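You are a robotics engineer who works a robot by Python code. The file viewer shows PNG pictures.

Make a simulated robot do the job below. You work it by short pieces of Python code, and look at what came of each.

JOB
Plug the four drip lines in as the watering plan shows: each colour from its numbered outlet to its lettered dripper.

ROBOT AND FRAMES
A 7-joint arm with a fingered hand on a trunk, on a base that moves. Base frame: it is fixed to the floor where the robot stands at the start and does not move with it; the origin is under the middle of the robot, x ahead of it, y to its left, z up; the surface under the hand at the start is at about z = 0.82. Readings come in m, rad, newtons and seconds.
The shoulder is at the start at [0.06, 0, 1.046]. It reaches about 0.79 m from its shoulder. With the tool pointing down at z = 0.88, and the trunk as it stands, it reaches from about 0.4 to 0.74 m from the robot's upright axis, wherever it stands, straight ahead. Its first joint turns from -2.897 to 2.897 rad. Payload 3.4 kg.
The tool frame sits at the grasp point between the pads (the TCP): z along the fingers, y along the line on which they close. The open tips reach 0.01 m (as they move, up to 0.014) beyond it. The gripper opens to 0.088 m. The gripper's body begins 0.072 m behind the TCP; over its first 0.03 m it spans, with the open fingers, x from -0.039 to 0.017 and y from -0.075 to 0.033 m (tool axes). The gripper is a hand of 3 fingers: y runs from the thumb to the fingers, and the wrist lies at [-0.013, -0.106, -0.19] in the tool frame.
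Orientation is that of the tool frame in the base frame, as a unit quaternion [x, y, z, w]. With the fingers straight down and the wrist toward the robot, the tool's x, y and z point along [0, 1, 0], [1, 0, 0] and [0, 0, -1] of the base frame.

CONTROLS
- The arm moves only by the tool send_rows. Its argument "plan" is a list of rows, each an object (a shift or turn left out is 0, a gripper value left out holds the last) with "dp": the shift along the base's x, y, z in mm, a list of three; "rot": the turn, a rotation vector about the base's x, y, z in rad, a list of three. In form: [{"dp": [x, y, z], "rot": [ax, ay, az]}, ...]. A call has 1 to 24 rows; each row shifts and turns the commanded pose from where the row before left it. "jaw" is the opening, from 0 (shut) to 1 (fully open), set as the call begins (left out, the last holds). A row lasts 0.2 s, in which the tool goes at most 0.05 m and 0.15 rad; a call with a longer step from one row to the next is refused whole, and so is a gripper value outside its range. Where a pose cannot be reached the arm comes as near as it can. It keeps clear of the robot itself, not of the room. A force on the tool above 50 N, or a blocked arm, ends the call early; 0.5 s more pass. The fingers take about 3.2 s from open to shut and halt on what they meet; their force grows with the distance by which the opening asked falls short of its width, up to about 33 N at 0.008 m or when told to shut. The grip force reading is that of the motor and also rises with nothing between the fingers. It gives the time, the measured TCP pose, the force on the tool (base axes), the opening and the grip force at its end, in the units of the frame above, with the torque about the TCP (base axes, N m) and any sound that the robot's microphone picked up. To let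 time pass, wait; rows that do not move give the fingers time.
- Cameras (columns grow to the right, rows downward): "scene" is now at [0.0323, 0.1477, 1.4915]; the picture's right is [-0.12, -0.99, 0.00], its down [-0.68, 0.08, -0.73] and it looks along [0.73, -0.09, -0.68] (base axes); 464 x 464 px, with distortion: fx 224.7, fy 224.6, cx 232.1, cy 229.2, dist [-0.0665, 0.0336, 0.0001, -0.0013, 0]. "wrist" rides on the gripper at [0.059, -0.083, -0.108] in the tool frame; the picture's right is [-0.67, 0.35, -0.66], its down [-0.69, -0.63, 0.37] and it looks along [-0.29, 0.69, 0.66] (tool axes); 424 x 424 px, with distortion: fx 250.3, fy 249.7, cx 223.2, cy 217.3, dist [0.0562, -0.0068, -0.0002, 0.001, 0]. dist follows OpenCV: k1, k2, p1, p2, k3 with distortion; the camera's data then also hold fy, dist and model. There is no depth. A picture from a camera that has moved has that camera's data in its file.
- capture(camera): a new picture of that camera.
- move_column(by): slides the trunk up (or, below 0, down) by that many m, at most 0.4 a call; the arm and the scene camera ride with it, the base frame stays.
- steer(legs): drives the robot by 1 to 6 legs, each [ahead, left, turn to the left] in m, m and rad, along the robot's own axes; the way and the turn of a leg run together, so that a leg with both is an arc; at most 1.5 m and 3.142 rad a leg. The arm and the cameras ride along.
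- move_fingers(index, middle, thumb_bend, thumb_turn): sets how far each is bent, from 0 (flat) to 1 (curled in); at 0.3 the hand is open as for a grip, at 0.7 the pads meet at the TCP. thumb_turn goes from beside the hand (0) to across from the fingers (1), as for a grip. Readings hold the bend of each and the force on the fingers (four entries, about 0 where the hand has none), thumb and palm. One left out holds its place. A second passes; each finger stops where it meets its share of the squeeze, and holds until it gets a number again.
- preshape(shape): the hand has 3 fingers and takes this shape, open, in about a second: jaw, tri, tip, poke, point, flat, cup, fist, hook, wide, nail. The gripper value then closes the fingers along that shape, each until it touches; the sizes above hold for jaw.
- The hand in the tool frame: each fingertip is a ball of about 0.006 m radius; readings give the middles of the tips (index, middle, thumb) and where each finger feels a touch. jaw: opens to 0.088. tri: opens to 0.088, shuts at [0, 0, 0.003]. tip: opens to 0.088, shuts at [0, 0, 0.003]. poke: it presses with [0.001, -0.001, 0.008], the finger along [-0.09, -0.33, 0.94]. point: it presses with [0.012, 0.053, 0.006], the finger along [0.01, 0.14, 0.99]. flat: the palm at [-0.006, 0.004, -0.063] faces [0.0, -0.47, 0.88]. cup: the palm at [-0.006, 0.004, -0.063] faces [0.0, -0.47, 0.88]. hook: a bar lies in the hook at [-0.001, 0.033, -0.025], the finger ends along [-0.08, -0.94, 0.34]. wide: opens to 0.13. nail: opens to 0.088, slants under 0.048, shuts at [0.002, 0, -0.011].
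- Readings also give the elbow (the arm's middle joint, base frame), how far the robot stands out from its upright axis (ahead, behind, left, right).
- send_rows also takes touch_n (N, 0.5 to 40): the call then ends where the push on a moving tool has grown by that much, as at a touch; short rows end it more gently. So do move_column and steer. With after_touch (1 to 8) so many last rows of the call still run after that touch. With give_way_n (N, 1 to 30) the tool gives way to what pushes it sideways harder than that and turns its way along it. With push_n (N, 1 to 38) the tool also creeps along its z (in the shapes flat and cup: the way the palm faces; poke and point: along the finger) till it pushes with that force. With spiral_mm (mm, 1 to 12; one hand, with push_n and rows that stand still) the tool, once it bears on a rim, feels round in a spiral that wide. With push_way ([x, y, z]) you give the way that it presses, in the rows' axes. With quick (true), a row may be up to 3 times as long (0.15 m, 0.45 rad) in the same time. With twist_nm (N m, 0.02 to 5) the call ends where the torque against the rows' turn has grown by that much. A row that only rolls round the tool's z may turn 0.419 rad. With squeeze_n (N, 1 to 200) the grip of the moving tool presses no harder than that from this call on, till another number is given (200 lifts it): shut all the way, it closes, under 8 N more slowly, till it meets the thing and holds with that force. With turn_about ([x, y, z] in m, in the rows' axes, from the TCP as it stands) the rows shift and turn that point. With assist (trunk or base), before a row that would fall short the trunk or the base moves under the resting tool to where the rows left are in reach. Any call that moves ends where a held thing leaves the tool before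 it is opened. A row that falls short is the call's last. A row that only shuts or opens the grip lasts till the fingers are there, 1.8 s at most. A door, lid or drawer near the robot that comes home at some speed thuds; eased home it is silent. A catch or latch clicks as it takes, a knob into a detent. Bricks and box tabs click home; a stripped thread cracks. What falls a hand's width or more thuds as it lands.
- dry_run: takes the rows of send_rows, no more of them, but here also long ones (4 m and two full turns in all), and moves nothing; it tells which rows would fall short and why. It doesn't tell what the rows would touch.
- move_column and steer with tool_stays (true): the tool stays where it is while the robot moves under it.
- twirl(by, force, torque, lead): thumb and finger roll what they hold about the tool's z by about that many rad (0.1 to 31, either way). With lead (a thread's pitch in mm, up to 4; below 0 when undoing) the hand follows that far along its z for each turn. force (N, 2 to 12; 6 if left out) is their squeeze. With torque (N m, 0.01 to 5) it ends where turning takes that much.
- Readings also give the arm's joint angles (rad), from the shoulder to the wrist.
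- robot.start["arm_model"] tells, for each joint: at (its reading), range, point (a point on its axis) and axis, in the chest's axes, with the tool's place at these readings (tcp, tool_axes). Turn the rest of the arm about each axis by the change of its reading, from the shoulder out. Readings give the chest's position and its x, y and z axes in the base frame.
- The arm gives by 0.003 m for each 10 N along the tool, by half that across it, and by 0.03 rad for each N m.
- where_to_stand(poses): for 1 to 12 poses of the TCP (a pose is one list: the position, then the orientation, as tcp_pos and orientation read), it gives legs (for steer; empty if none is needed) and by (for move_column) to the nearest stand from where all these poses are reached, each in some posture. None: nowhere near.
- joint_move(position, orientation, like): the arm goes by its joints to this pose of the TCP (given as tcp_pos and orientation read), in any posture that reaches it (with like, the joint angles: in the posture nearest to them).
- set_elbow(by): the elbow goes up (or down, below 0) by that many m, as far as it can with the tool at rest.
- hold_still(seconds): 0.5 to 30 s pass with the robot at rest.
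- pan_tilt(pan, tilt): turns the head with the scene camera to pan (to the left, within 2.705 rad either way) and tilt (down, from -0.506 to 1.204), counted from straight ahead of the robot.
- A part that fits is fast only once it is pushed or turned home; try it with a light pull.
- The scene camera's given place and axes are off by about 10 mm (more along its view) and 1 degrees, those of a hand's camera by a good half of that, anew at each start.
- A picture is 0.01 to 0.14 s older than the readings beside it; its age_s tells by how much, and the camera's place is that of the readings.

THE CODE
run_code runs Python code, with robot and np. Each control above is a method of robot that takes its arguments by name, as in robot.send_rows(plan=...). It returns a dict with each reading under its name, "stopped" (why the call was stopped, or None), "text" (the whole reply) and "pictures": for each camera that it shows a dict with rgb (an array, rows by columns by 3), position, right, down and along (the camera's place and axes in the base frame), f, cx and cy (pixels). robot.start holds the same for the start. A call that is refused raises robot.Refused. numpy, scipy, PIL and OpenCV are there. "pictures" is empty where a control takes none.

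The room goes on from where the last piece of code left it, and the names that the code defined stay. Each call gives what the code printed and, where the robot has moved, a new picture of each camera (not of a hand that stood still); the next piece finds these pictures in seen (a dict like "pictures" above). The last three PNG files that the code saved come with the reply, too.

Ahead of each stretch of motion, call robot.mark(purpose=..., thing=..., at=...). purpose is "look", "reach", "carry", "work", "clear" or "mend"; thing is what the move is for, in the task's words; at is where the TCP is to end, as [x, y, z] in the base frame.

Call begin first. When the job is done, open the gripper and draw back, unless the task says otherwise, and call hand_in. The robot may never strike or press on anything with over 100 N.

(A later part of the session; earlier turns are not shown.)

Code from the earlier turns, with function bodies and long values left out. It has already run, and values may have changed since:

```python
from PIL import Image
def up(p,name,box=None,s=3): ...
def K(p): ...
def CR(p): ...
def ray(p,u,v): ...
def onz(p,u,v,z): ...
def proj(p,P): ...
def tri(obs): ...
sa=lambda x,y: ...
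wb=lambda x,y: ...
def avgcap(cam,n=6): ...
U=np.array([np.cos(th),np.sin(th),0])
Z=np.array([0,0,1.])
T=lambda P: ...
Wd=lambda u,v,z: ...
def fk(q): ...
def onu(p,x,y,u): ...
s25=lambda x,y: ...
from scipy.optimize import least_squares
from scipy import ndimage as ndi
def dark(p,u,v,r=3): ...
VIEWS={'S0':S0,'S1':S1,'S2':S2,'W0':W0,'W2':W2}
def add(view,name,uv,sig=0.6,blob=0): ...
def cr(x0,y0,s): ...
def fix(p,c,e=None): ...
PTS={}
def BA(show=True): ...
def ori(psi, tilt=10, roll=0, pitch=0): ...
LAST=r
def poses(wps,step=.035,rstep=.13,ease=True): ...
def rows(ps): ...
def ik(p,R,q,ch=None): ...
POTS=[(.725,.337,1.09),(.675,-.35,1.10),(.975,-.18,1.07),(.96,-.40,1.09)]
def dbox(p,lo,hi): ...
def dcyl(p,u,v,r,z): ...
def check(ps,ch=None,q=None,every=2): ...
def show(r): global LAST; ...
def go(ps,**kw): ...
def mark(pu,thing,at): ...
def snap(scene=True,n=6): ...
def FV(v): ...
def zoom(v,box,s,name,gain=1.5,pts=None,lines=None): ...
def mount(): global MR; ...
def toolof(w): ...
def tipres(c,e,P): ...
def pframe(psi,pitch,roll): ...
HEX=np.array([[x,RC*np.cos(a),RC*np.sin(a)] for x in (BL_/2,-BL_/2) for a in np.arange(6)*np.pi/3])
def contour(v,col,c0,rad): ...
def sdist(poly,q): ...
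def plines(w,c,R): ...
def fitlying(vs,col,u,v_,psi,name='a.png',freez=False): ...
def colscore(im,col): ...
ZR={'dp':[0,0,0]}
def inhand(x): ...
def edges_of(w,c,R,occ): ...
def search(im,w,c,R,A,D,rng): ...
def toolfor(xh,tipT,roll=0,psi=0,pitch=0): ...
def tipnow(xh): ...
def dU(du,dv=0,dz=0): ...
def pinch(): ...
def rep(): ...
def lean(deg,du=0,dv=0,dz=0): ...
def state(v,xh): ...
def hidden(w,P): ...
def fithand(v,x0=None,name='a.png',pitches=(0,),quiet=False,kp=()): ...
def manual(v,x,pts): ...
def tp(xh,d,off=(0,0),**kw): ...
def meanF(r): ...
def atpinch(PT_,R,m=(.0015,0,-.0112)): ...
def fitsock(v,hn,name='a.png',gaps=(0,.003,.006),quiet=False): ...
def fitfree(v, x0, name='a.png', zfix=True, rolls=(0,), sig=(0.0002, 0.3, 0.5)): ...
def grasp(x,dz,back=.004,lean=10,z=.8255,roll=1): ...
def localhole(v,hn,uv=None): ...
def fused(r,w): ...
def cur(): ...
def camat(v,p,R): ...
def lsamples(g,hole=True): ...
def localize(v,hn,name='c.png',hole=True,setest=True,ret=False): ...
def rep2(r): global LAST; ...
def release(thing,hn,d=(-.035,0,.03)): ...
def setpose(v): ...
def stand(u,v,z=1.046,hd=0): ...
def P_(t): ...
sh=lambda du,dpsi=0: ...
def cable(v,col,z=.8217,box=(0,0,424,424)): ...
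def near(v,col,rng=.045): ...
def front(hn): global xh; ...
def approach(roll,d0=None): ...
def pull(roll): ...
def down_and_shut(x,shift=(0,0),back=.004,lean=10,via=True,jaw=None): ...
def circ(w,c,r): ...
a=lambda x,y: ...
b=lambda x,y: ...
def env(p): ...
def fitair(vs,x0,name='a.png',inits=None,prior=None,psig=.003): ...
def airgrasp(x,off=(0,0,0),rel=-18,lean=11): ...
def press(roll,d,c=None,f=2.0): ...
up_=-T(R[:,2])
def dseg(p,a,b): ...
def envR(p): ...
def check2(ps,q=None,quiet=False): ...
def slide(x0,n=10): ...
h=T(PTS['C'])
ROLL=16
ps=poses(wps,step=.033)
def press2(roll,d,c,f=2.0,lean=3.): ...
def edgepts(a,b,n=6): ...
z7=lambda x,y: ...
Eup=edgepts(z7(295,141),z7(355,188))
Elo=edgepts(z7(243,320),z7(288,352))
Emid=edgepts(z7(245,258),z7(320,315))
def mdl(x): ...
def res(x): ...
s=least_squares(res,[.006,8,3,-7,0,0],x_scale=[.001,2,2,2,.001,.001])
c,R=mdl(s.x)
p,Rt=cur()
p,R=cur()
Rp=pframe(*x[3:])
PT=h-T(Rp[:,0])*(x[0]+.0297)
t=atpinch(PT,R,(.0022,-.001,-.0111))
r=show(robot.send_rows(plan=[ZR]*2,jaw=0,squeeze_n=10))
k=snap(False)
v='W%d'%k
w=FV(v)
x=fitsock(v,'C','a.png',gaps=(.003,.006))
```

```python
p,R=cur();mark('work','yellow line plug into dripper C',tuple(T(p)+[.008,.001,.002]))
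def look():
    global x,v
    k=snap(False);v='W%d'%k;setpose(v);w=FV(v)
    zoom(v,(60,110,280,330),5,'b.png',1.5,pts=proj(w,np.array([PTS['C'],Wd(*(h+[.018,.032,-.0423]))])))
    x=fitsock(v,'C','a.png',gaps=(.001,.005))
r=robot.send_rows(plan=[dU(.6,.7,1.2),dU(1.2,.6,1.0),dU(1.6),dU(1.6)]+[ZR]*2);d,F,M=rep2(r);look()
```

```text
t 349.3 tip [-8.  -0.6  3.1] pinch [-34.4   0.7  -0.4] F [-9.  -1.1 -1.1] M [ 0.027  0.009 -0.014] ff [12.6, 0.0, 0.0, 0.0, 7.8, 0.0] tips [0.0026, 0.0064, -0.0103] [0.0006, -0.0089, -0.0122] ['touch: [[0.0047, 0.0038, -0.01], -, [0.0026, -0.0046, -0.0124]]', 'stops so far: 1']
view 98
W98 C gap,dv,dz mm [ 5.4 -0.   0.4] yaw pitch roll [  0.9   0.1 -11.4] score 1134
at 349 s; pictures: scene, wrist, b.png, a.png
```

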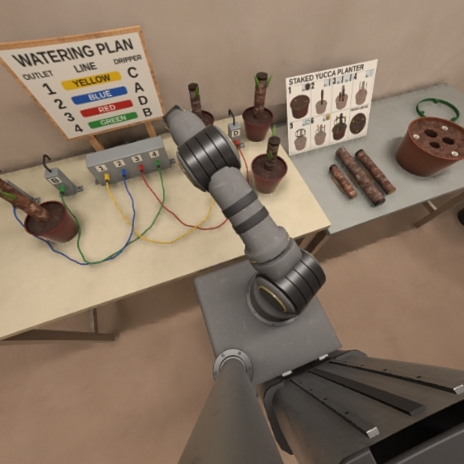

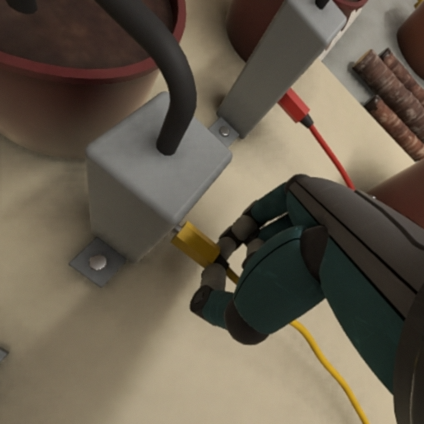

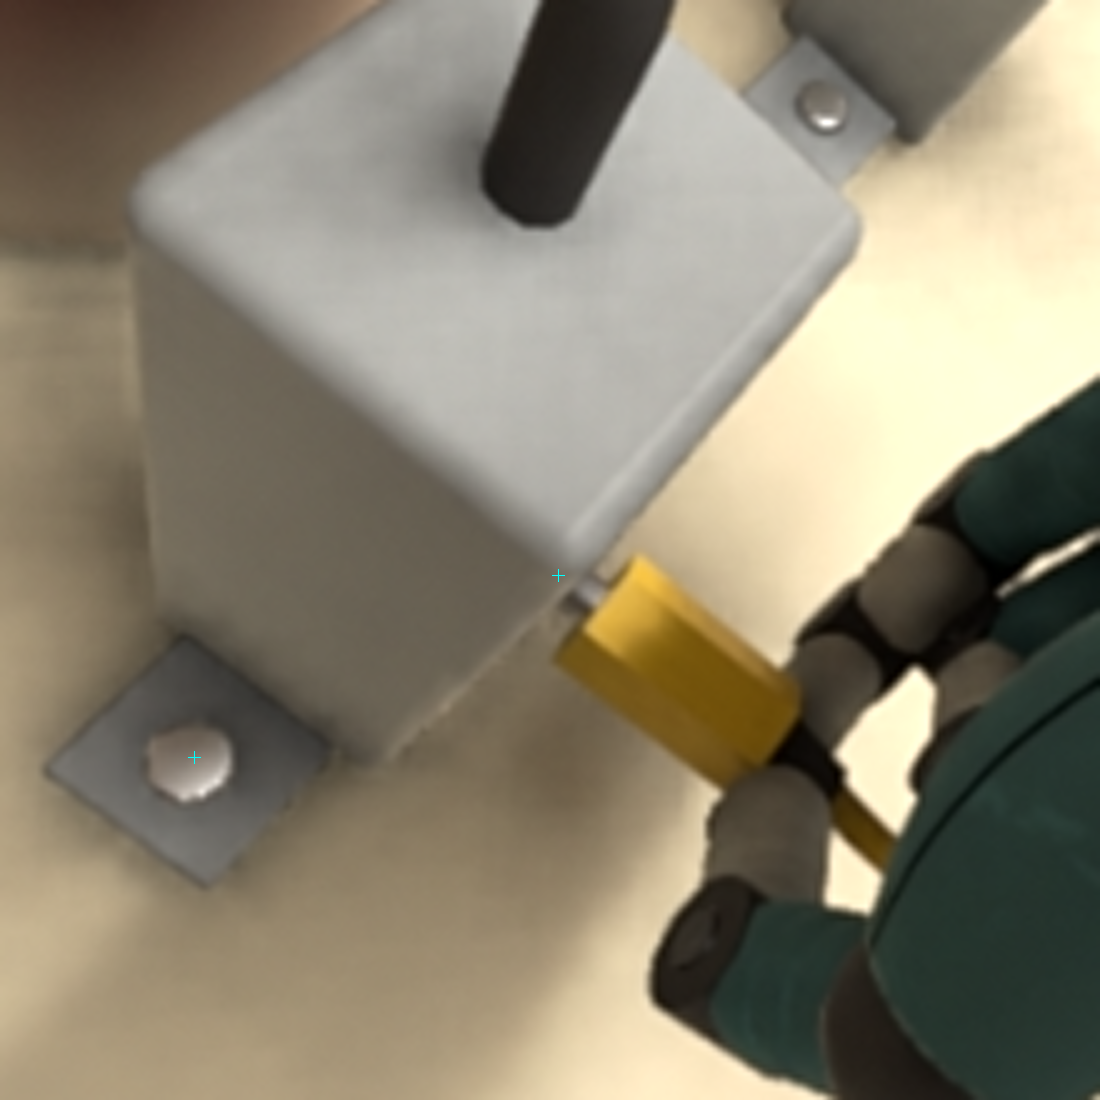

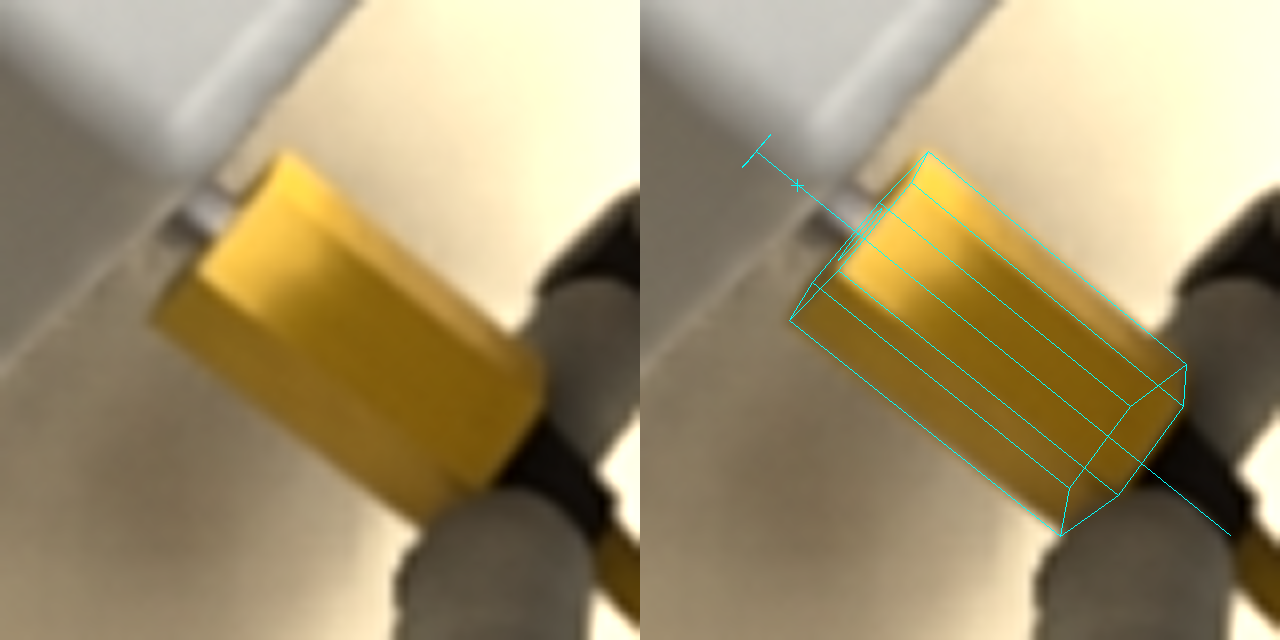

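```python
r=robot.send_rows(plan=[dU(1.3,.05,-.1)]*3+[ZR]*2,jaw=0,squeeze_n=14);d,F,M=rep2(r);ok='snap' in r['text'];look()
for i in range(2):
    if ok or F[0]<-14.5 or np.hypot(x[3],x[4])>3.5 or r['stopped']:break
    r=robot.send_rows(plan=[dU(1.1,np.clip(x[3]*.1,-.2,.2),np.clip(x[4]*.1,-.2,.2))]*3+[ZR]*2);d,F,M=rep2(r);ok='snap' in r['text'];look()
print(ok)
```

```text
t 350.4 tip [-4.7 -0.8  1.6] pinch [-29.7   0.5  -1.4] F [-9.6 -2.2 -1.9] M [ 0.018 -0.005 -0.001] ff [17.5, 0.0, 0.1, 0.0, 10.3, 0.0] tips [0.0037, 0.0057, -0.01] [0.0025, -0.0082, -0.0129] ['touch: [[0.0064, 0.0037, -0.0103], -, [0.002, -0.0045, -0.0133]]', 'heard: snap', 'stops so far: 1']
view 99
W99 C gap,dv,dz mm [ 1.2 -0.2  0. ] yaw pitch roll [ 3.5  0.6 -2.3] score 637
True
at 350 s; pictures: scene, wrist, b.png, a.png
```

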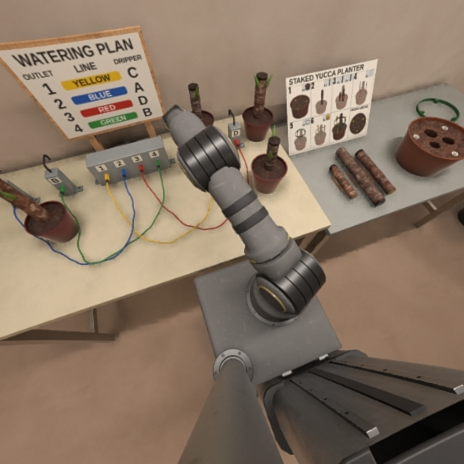

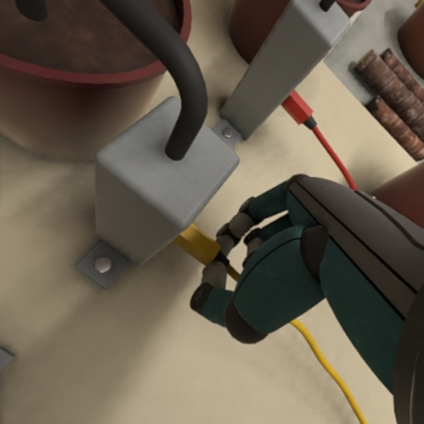

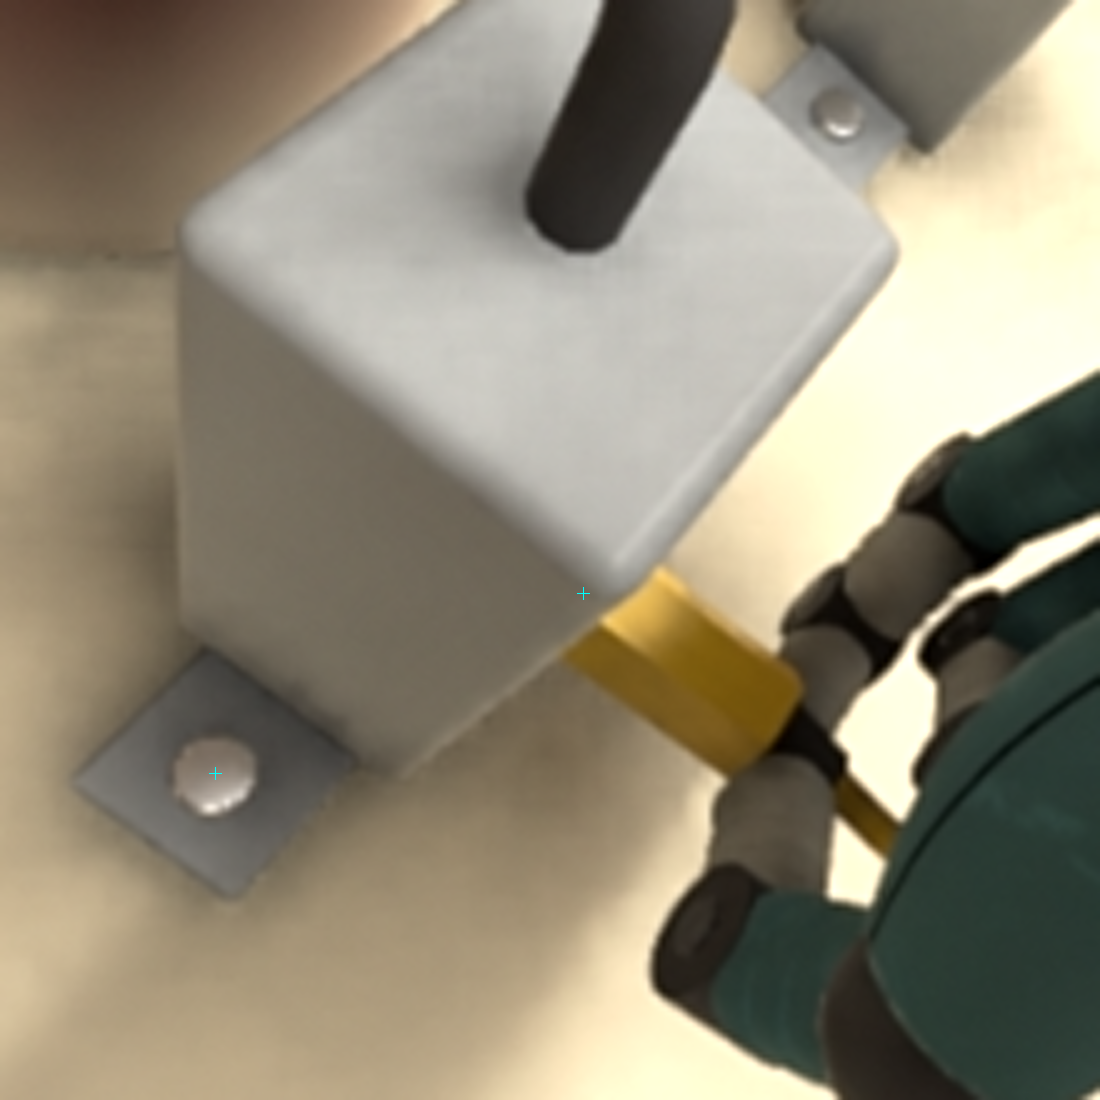

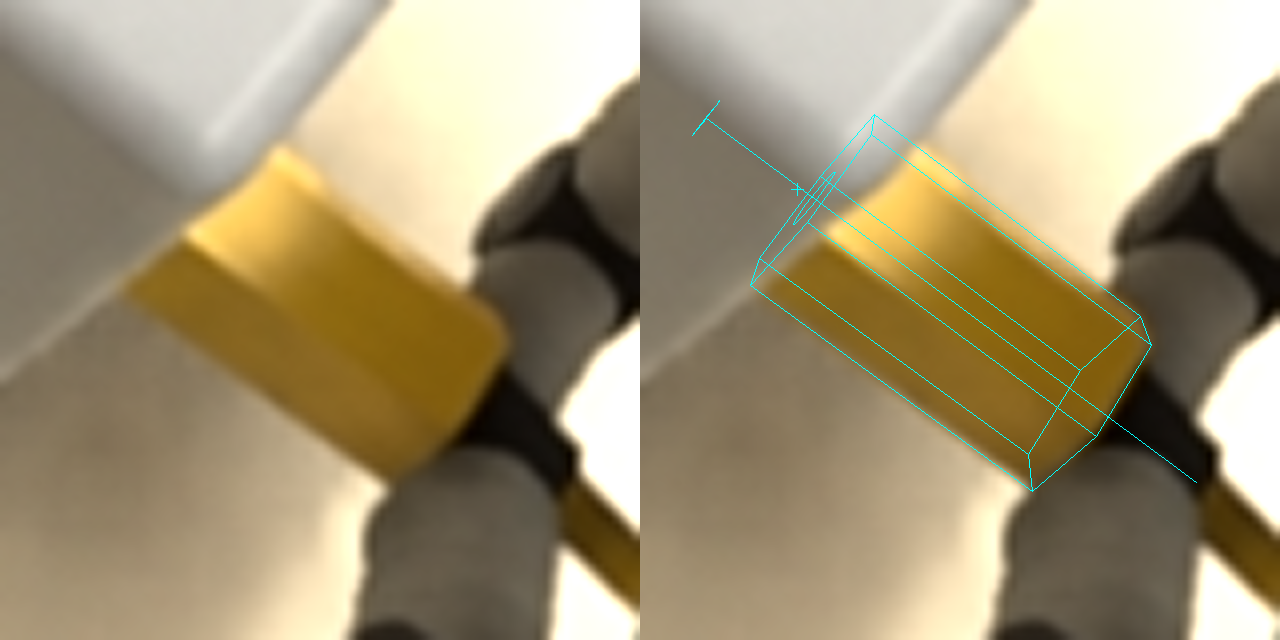

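```python
r=robot.send_rows(plan=[dU(1.1,.3,0)]*2+[ZR]*2);d,F,M=rep2(r);look()
F=pull(ROLL);look()
```

```text
t 351.4 tip [-3.3 -0.4  1.3] pinch [-28.3   1.   -1.6] F [-13.5  -1.4  -2.4] M [-0.015  0.03  -0.043] ff [20.0, 0.0, 0.1, 0.1, 10.9, 0.1] tips [0.0037, 0.0057, -0.01] [0.0025, -0.0082, -0.0129] ['touch: [[0.0061, 0.004, -0.0101], -, [0.0017, -0.0034, -0.013]]', 'stops so far: 1']
view 100
W100 C gap,dv,dz mm [0.2 0.  0. ] yaw pitch roll [ 2.8  1.  -3. ] score 608
t 352.7 tip [-5.6 -0.   2.2] pinch [-30.1   0.8  -0.8] F [ 3.8 -0.7 -0.6] M [-0.017  0.035  0.001] ff [11.5, 0.0, 0.0, 0.0, 10.0, 0.1] tips [0.0037, 0.0057, -0.01] [0.0034, -0.0075, -0.0131] ['touch: [[0.0054, 0.0027, -0.0108], -, [0.0039, -0.0038, -0.0135]]', 'stops so far: 1']
view 101
W101 C gap,dv,dz mm [ 0.2 -0.2 -0.3] yaw pitch roll [  2.9   1.4 -56.8] score 581
at 353 s; pictures: scene, wrist, b.png, a.png
```

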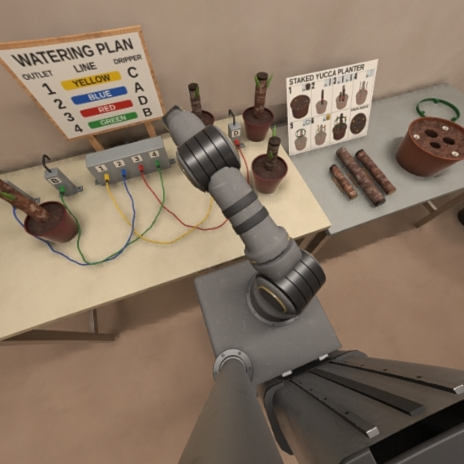

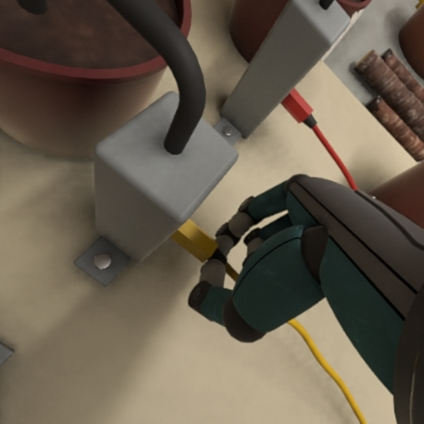

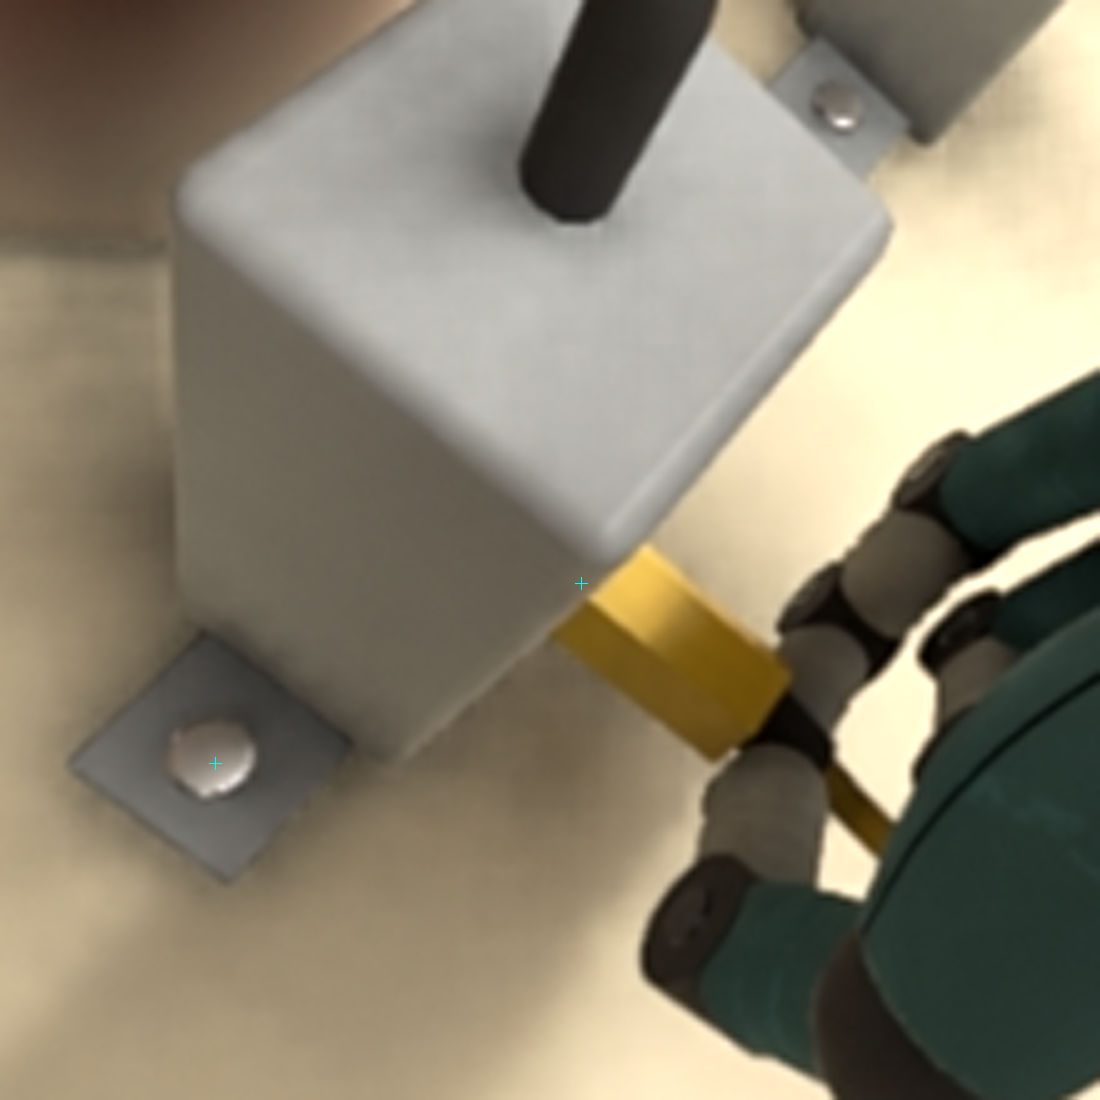

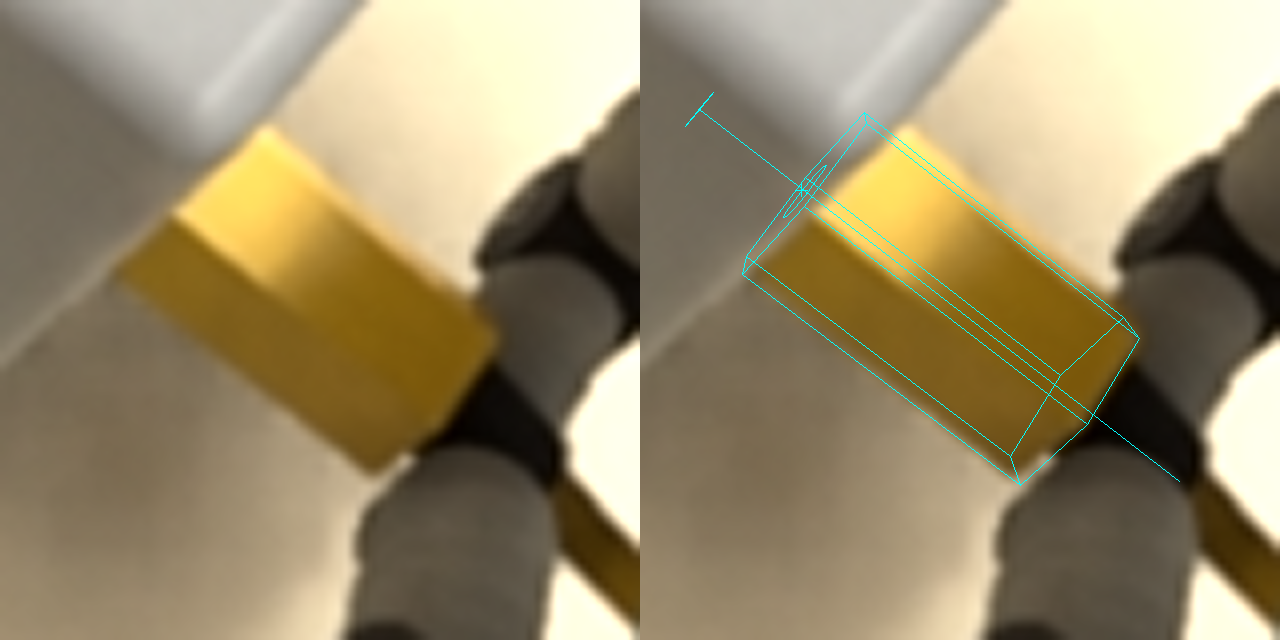

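```python
p,R=cur();end=(.66,-.19,.97);mark('clear','yellow line plug in dripper C',end)
r=show(robot.send_rows(plan=[dU(1.)],jaw=.28));assert r['gripper_width']>.019
up_=-T(R[:,2]);ps=poses([(tuple(T(p)+up_*.02+[-.005,0,0]),R),((.77,-.178,.925),R),(end,ori(12,14,18))],step=.03);check(ps,every=3)
r=go(ps,jaw=.6)
k=snap();v='W%d'%k;localize(v,'C',None,hole=False);setpose(v);fitsock(v,'C','c.png',gaps=(0,.002))
zoom(v,(0,0,424,424),2.4,'a.png',1.3);zoom('S%d'%k,(0,20,400,320),3.4,'b.png',1.15);
```

```text
t 353.6 stop None | T [ 0.8389 -0.1632  0.8561] x [0.9879 0.0002 0.1551] z [ 0.1489  0.2791 -0.9487] F [-0.1 -0.2 -0.3] w 0.0256 g 0.0 [0.0, 0.0, 0.0, 0.0, 0.0, 0.2]
  q [-0.443, 0.878, -0.384, 1.269, -0.117, 0.962, 1.868] chest [ 0.2421 -0.2156  1.0455] elbow [ 0.5059 -0.1322  1.1887] tips [[0.0009, 0.0191, -0.0103], [-0.0082, -0.0039, -0.0401], [0.0013, -0.0195, -0.0114]]
  > joints allow a turn about the tool's z of: [0.698, -3.491]
  > stops so far: 1
Traceback (most recent call last):
  File "code156", line 3, in <module>
    up_=-T(R[:,2]);ps=poses([(tuple(T(p)+up_*.02+[-.005,0,0]),R),((.77,-.178,.925),R),(end,ori(12,14,18))],step=.03);check(ps,every=3)
                                                                                                                     ~~~~~^^^^^^^^^^^^
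  File "code10", line 52, in check
    q,e,pts=ik(p,R,q,ch)
            ~~^^^^^^^^^^
  File "code10", line 33, in ik
    t,Rt,pts,axs=fk(q);e=np.r_[p-t,.2*Rot.from_matrix(R@Rt.T).as_rotvec()]
                 ~~^^^
  File "code4", line 15, in fk
    pts.append(R@PT[i]+t);axs.append(R@AX[i])
               ~^~~~~~
ValueError: matmul: Input operand 1 does not have enough dimensions (has 0, gufunc core with signature (n?,k),(k,m?)->(n?,m?) requires 1)
at 354 s; pictures: scene, wrist
```

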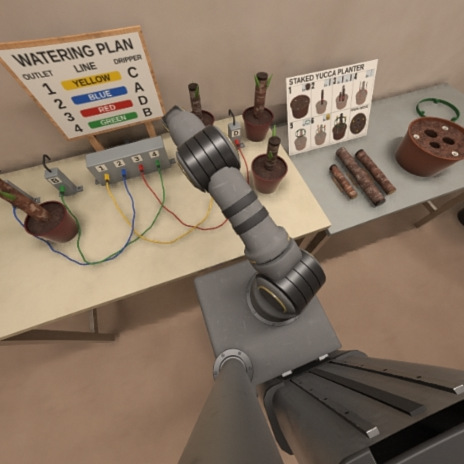

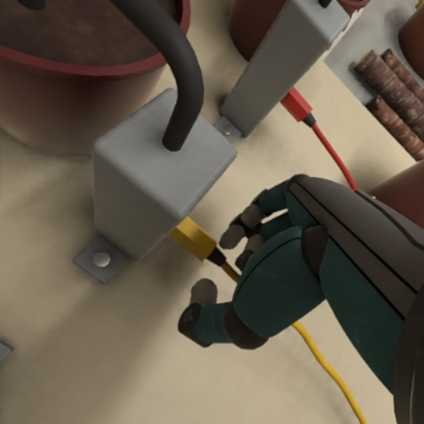

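```python
am=robot.start['arm_model'];print(type(am),list(am.keys()) if isinstance(am,dict) else am[0])
J=am['joints'] if isinstance(am,dict) and 'joints' in am else None
PT=np.array([j['point'] for j in J]) if J else np.array(am['point'])
p,R=cur();end=(.66,-.17,.97);mark('clear','yellow line plug in dripper C',end)
up_=-T(R[:,2]);ps=poses([(tuple(T(p)+up_*.02+[-.005,0,0]),R),((.77,-.172,.925),R),(end,ori(12,14,18))],step=.03);check(ps,every=3)
assert min(check2(ps,quiet=True)[1])[0]>.04
r=go(ps,jaw=.6)
k=snap();v='W%d'%k
zoom(v,(0,0,424,424),2.4,'a.png',1.3);zoom('S%d'%k,(0,20,400,320),3.4,'b.png',1.15)
localize(v,'C',None,hole=False);setpose(v);fitsock(v,'C','c.png',gaps=(0,.002))
```

```text
<class 'dict'> ['at', 'range', 'point', 'axis', 'slides', 'tcp', 'tool_axes']
0 [ 0.835 -0.168  0.868] [-0.44  0.84 -0.39  1.3  -0.12  0.97  1.85] err 0.000 clr 0.024 ('fing', 'C')
3 [ 0.774 -0.172  0.922] [-0.56  0.53 -0.45  1.62 -0.2   0.96  1.89] err 0.000 clr 0.089 ('fing', 'C')
6 [ 0.7   -0.171  0.958] [-0.71  0.14 -0.5   2.01 -0.38  0.89  1.96] err 0.000 clr 0.107 ('fing', 'pot1')
8 [ 0.66 -0.17  0.97] [-0.75 -0.07 -0.48  2.18 -0.5   0.9   2.04] err 0.000 clr 0.113 ('fing', 'leaf3')
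t 355.9 stop None | T [ 0.6564 -0.1711  0.9705] x [0.9631 0.1283 0.2364] z [ 0.1805  0.3435 -0.9216] F [-0.8  0.7  0.1] w 0.052 g 0.1 [0.0, 0.0, 0.0, 0.0, 0.0, 0.0]
  q [-0.74, -0.082, -0.466, 2.194, -0.51, 0.899, 2.053] chest [ 0.2422 -0.2166  1.0462] elbow [ 0.3201 -0.2185  1.3074] tips [[0.0005, 0.0323, -0.008], [-0.0082, -0.0039, -0.0401], [0.0001, -0.0326, -0.0087]]
  > joints allow a turn about the tool's z of: [2.443, -5.411]
  > stops so far: 1
view 102
W102 C corr mm [-0.3  0.8 -0.5] rot [0.0001 0.0005 0.0006] rms px 0.04 sd [0.49 0.29 0.53]
W102 C gap,dv,dz mm [-1.   0.   0.1] yaw pitch roll [ 3.   4.  -4.1] score 1100
at 356 s; pictures: scene, wrist, a.png, b.png, c.png
```

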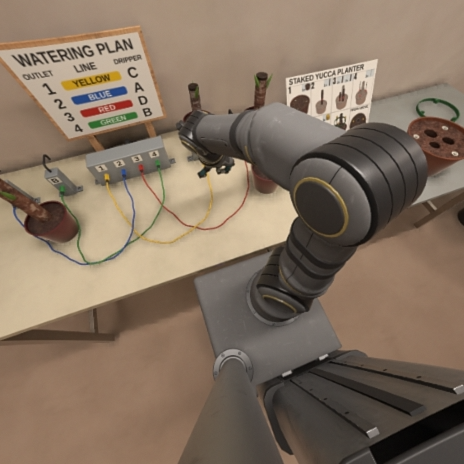

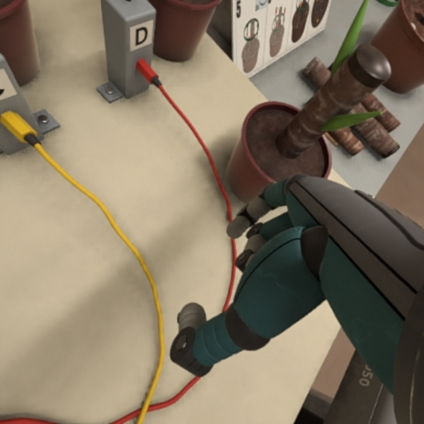

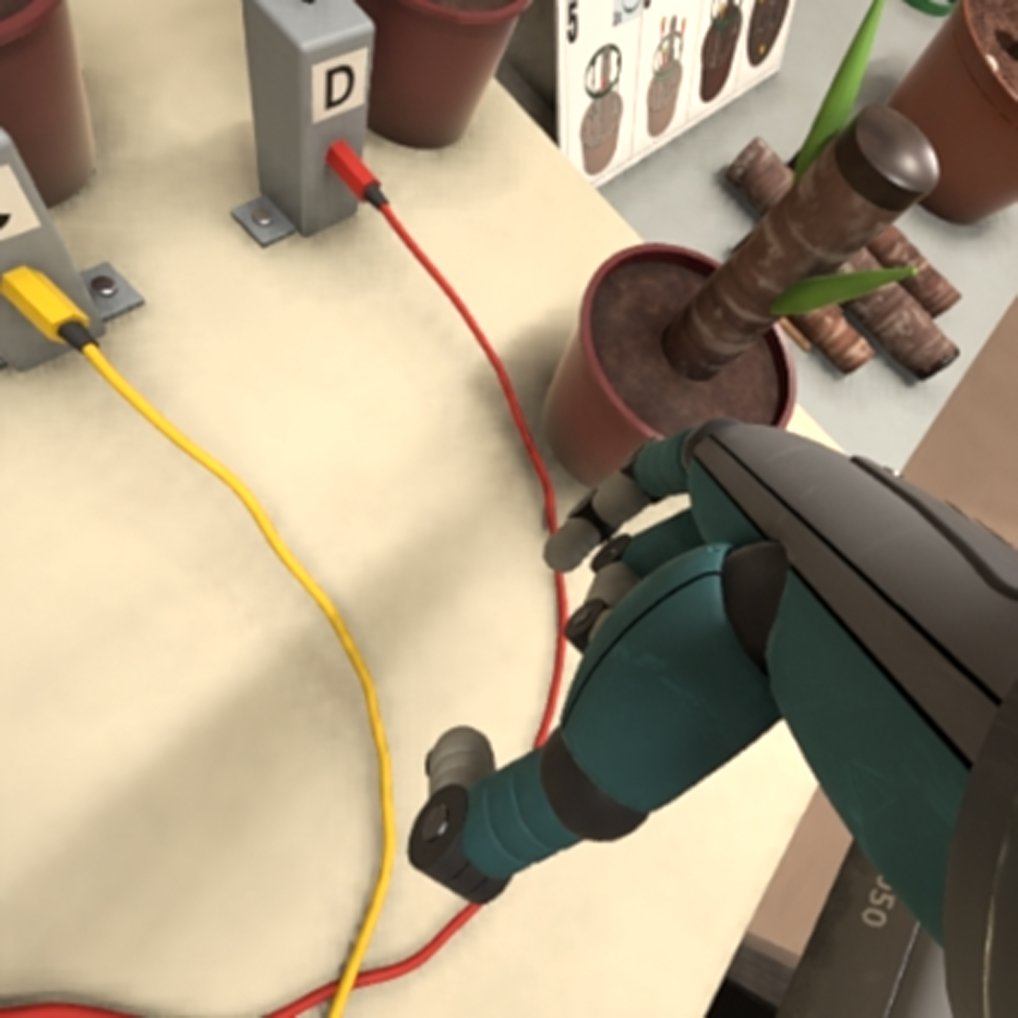

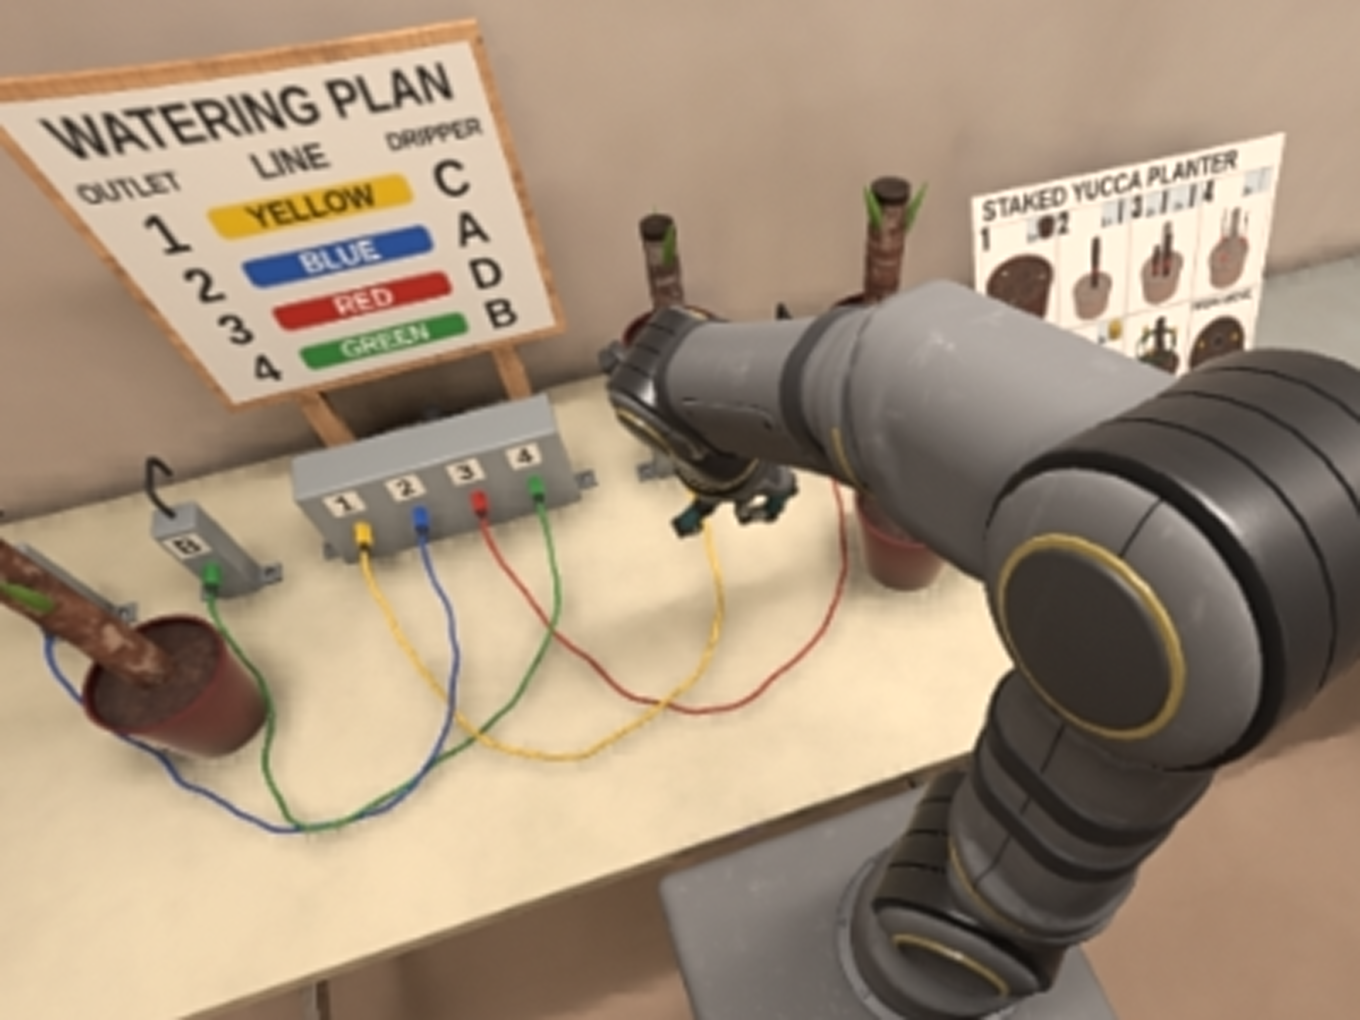

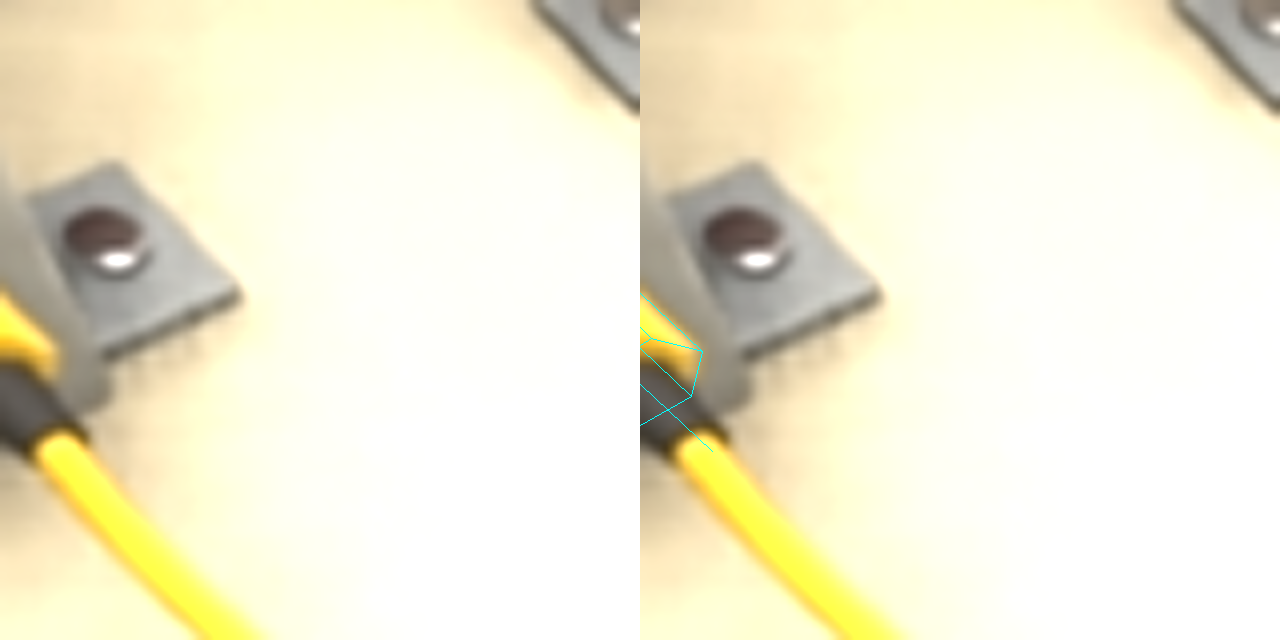

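```python
Image.fromarray(np.vstack([zoom(s_,(0,150,180,240),7,None,1.2) for s_ in('S78','S102')])).save('a.png')
Image.fromarray(np.hstack([zoom(s_,(135,135,185,195),10,None,1.2) for s_ in('S72','S77')]+[zoom('W102',(0,95,50,155),10,None,1.3)])).save('b.png')
for hn in('h3','h4'):fitsock('W77',hn,None,gaps=(0,.003))
fitsock('W102','D',None,gaps=(0,.003))
def shift(a_,b_,c,r=7):
    A=VIEWS[a_]['rgbf'];B=VIEWS[b_]['rgbf'];yy,xx=np.mgrid[-r:r+1,-r:r+1]
    f=lambda I,d:np.stack([ndi.map_coordinates(I[...,k],[yy+c[1]+d[1],xx+c[0]+d[0]],order=3) for k in range(3)],-1).ravel()
    t=f(A,(0,0));return least_squares(lambda x:f(B,x)*x[2]-t,[.05,.05,1],diff_step=.05).x[:2].round(2)
w=FV('S78')
for hn in('B','h1','h2','h3','h4'):
    print(hn,'plug',shift('S78','S102',proj(w,PTS[hn]-U*.015)[0],5),'label',shift('S78','S102',proj(w,PTS[hn]+Z*.034)[0],4))
ims=[]
for s_ in('S0','S91'):
    w=FV(s_);L=[proj(w,np.array([Wd(u_+.06*np.cos(t),v_+.06*np.sin(t),.91) for t in np.linspace(0,6.29,30)])) for u_,v_,_ in POTS]
    ims.append(zoom(s_,(0,40,464,340),2.4,None,1.1,lines=L))
Image.fromarray(np.vstack(ims)).save('c.png')
```

```text
W77 h3 gap,dv,dz mm [ 0.1 -0.2 -0.1] yaw pitch roll [ 2.7  4.3 -6.8] score 1407
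W77 h4 gap,dv,dz mm [ 0.1  0.2 -0.5] yaw pitch roll [  2.    3.3 -18.6] score 1429
W102 D gap,dv,dz mm [ 0.4  0.2 -0.3] yaw pitch roll [ 1.1  2.9 51.9] score 1231
B plug [-0.08 -0.17] label [-0.08 -0.12]
h1 plug [ 0.03 -0.1 ] label [-0.07 -0.15]
h2 plug [ 0.   -0.12] label [-0.06 -0.19]
h3 plug [-0.05 -0.16] label [-0.03 -0.06]
h4 plug [ 0.02 -0.1 ] label [ 0.03 -0.1 ]
at 356 s; pictures: a.png, b.png, c.png
```

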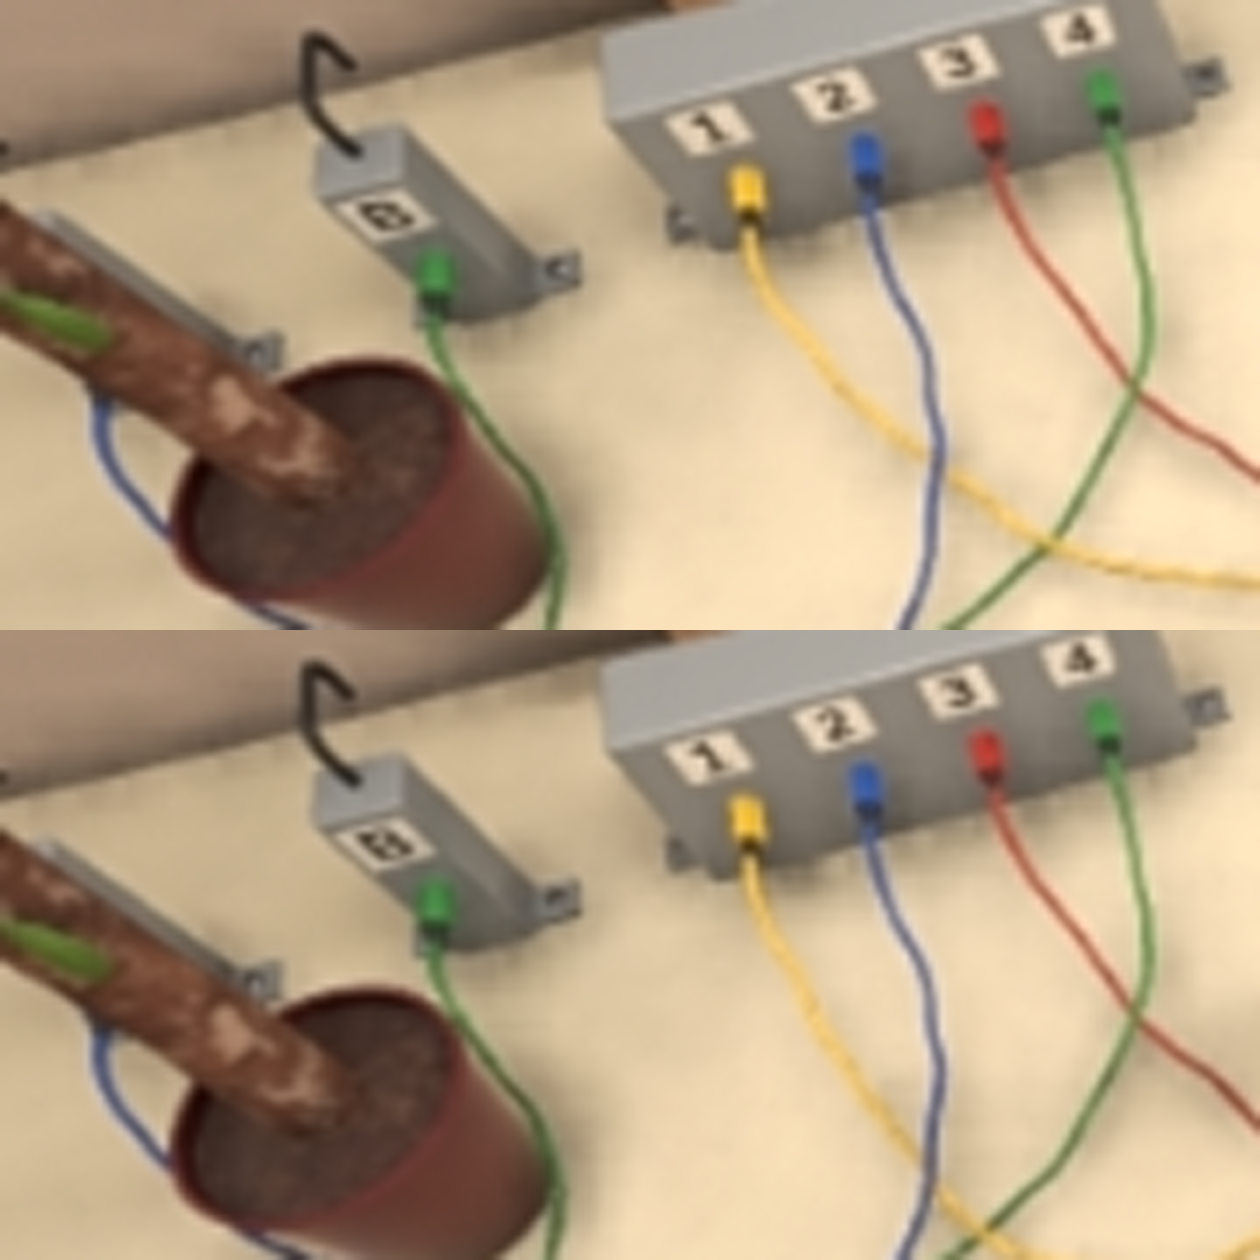

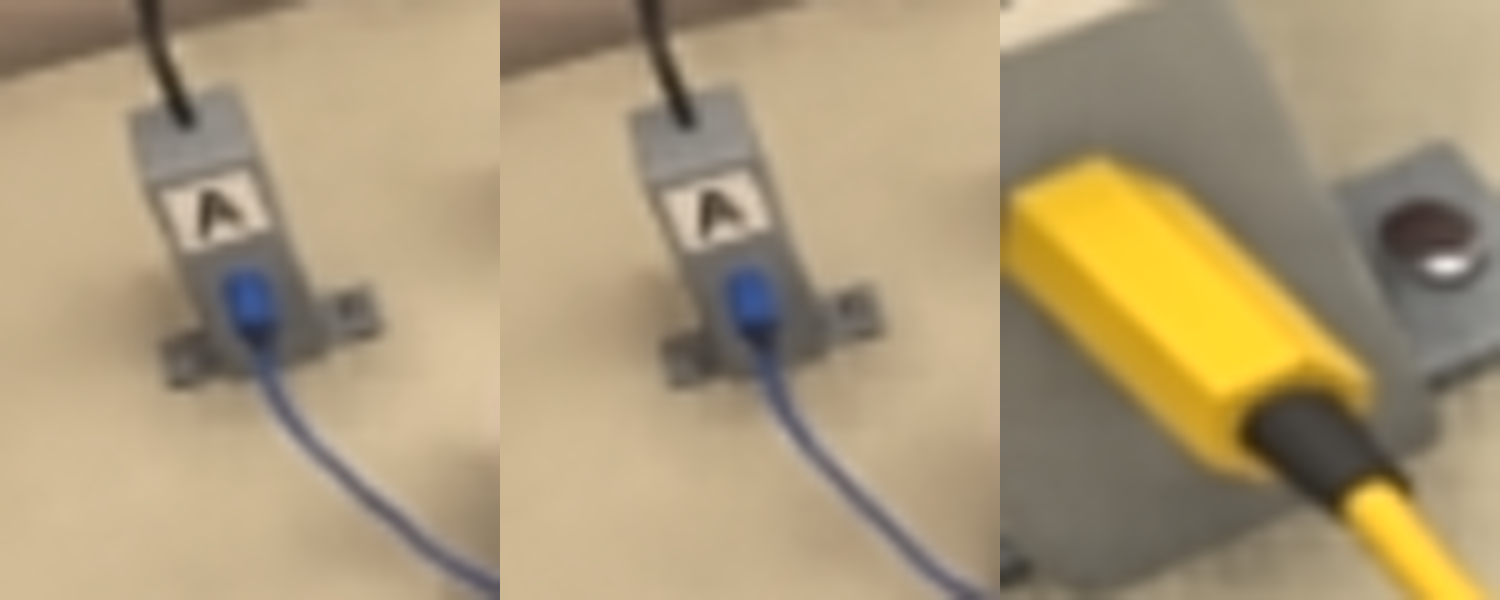

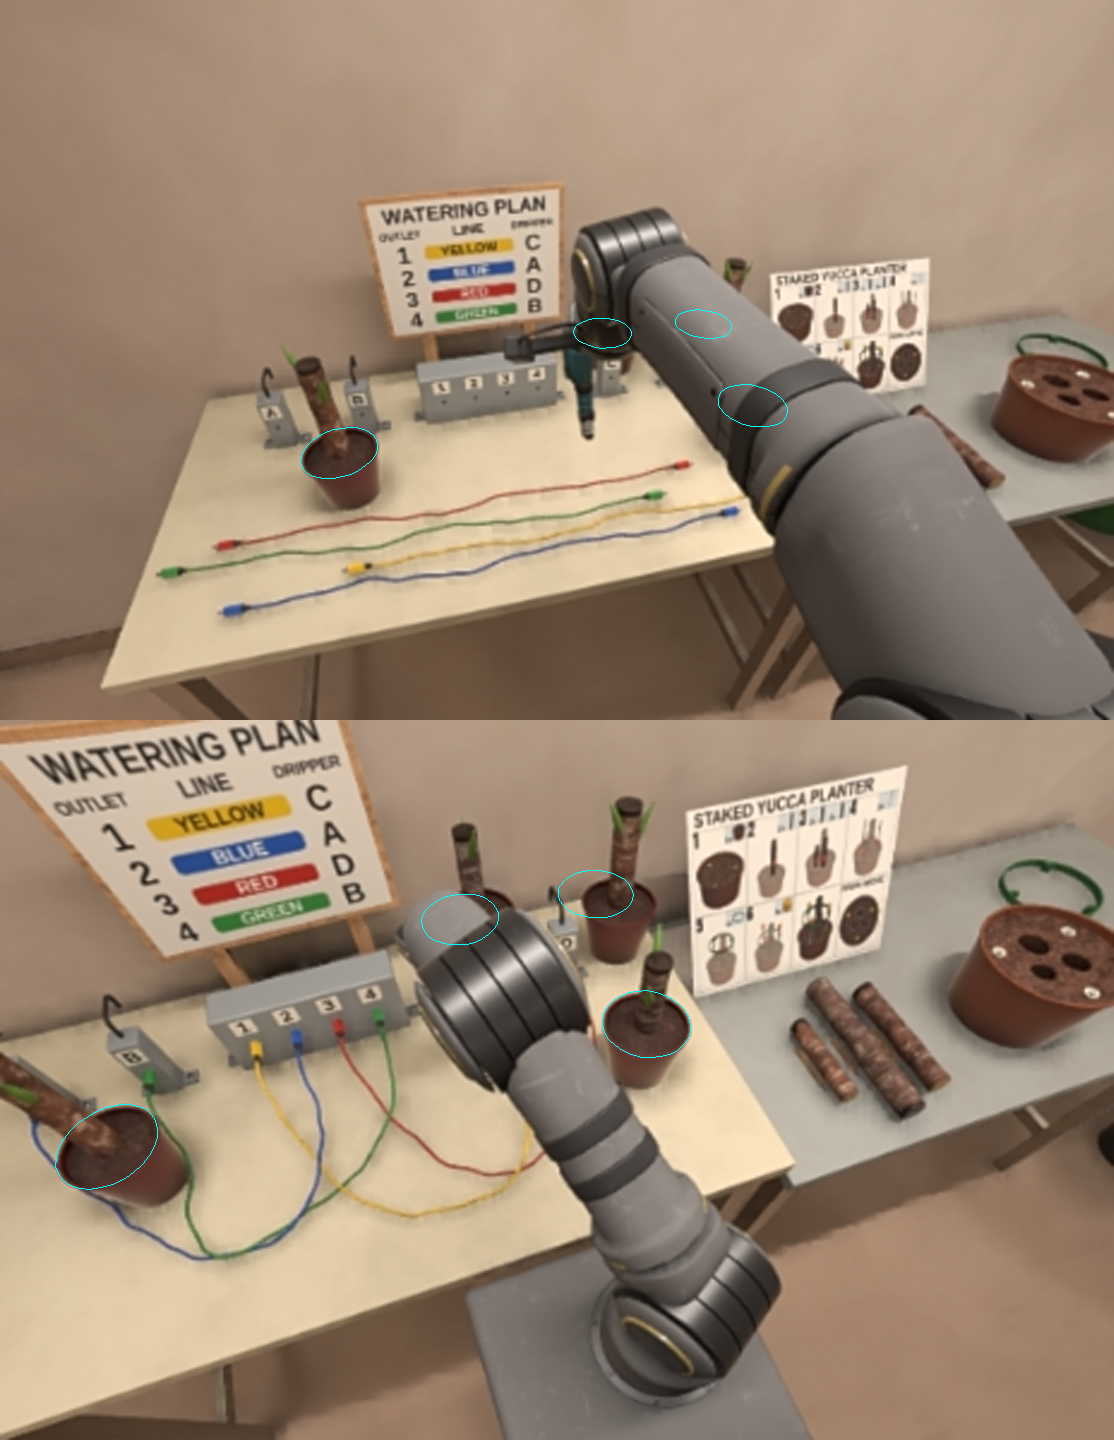

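Request:
hand_in()

```text
Handed in.
```

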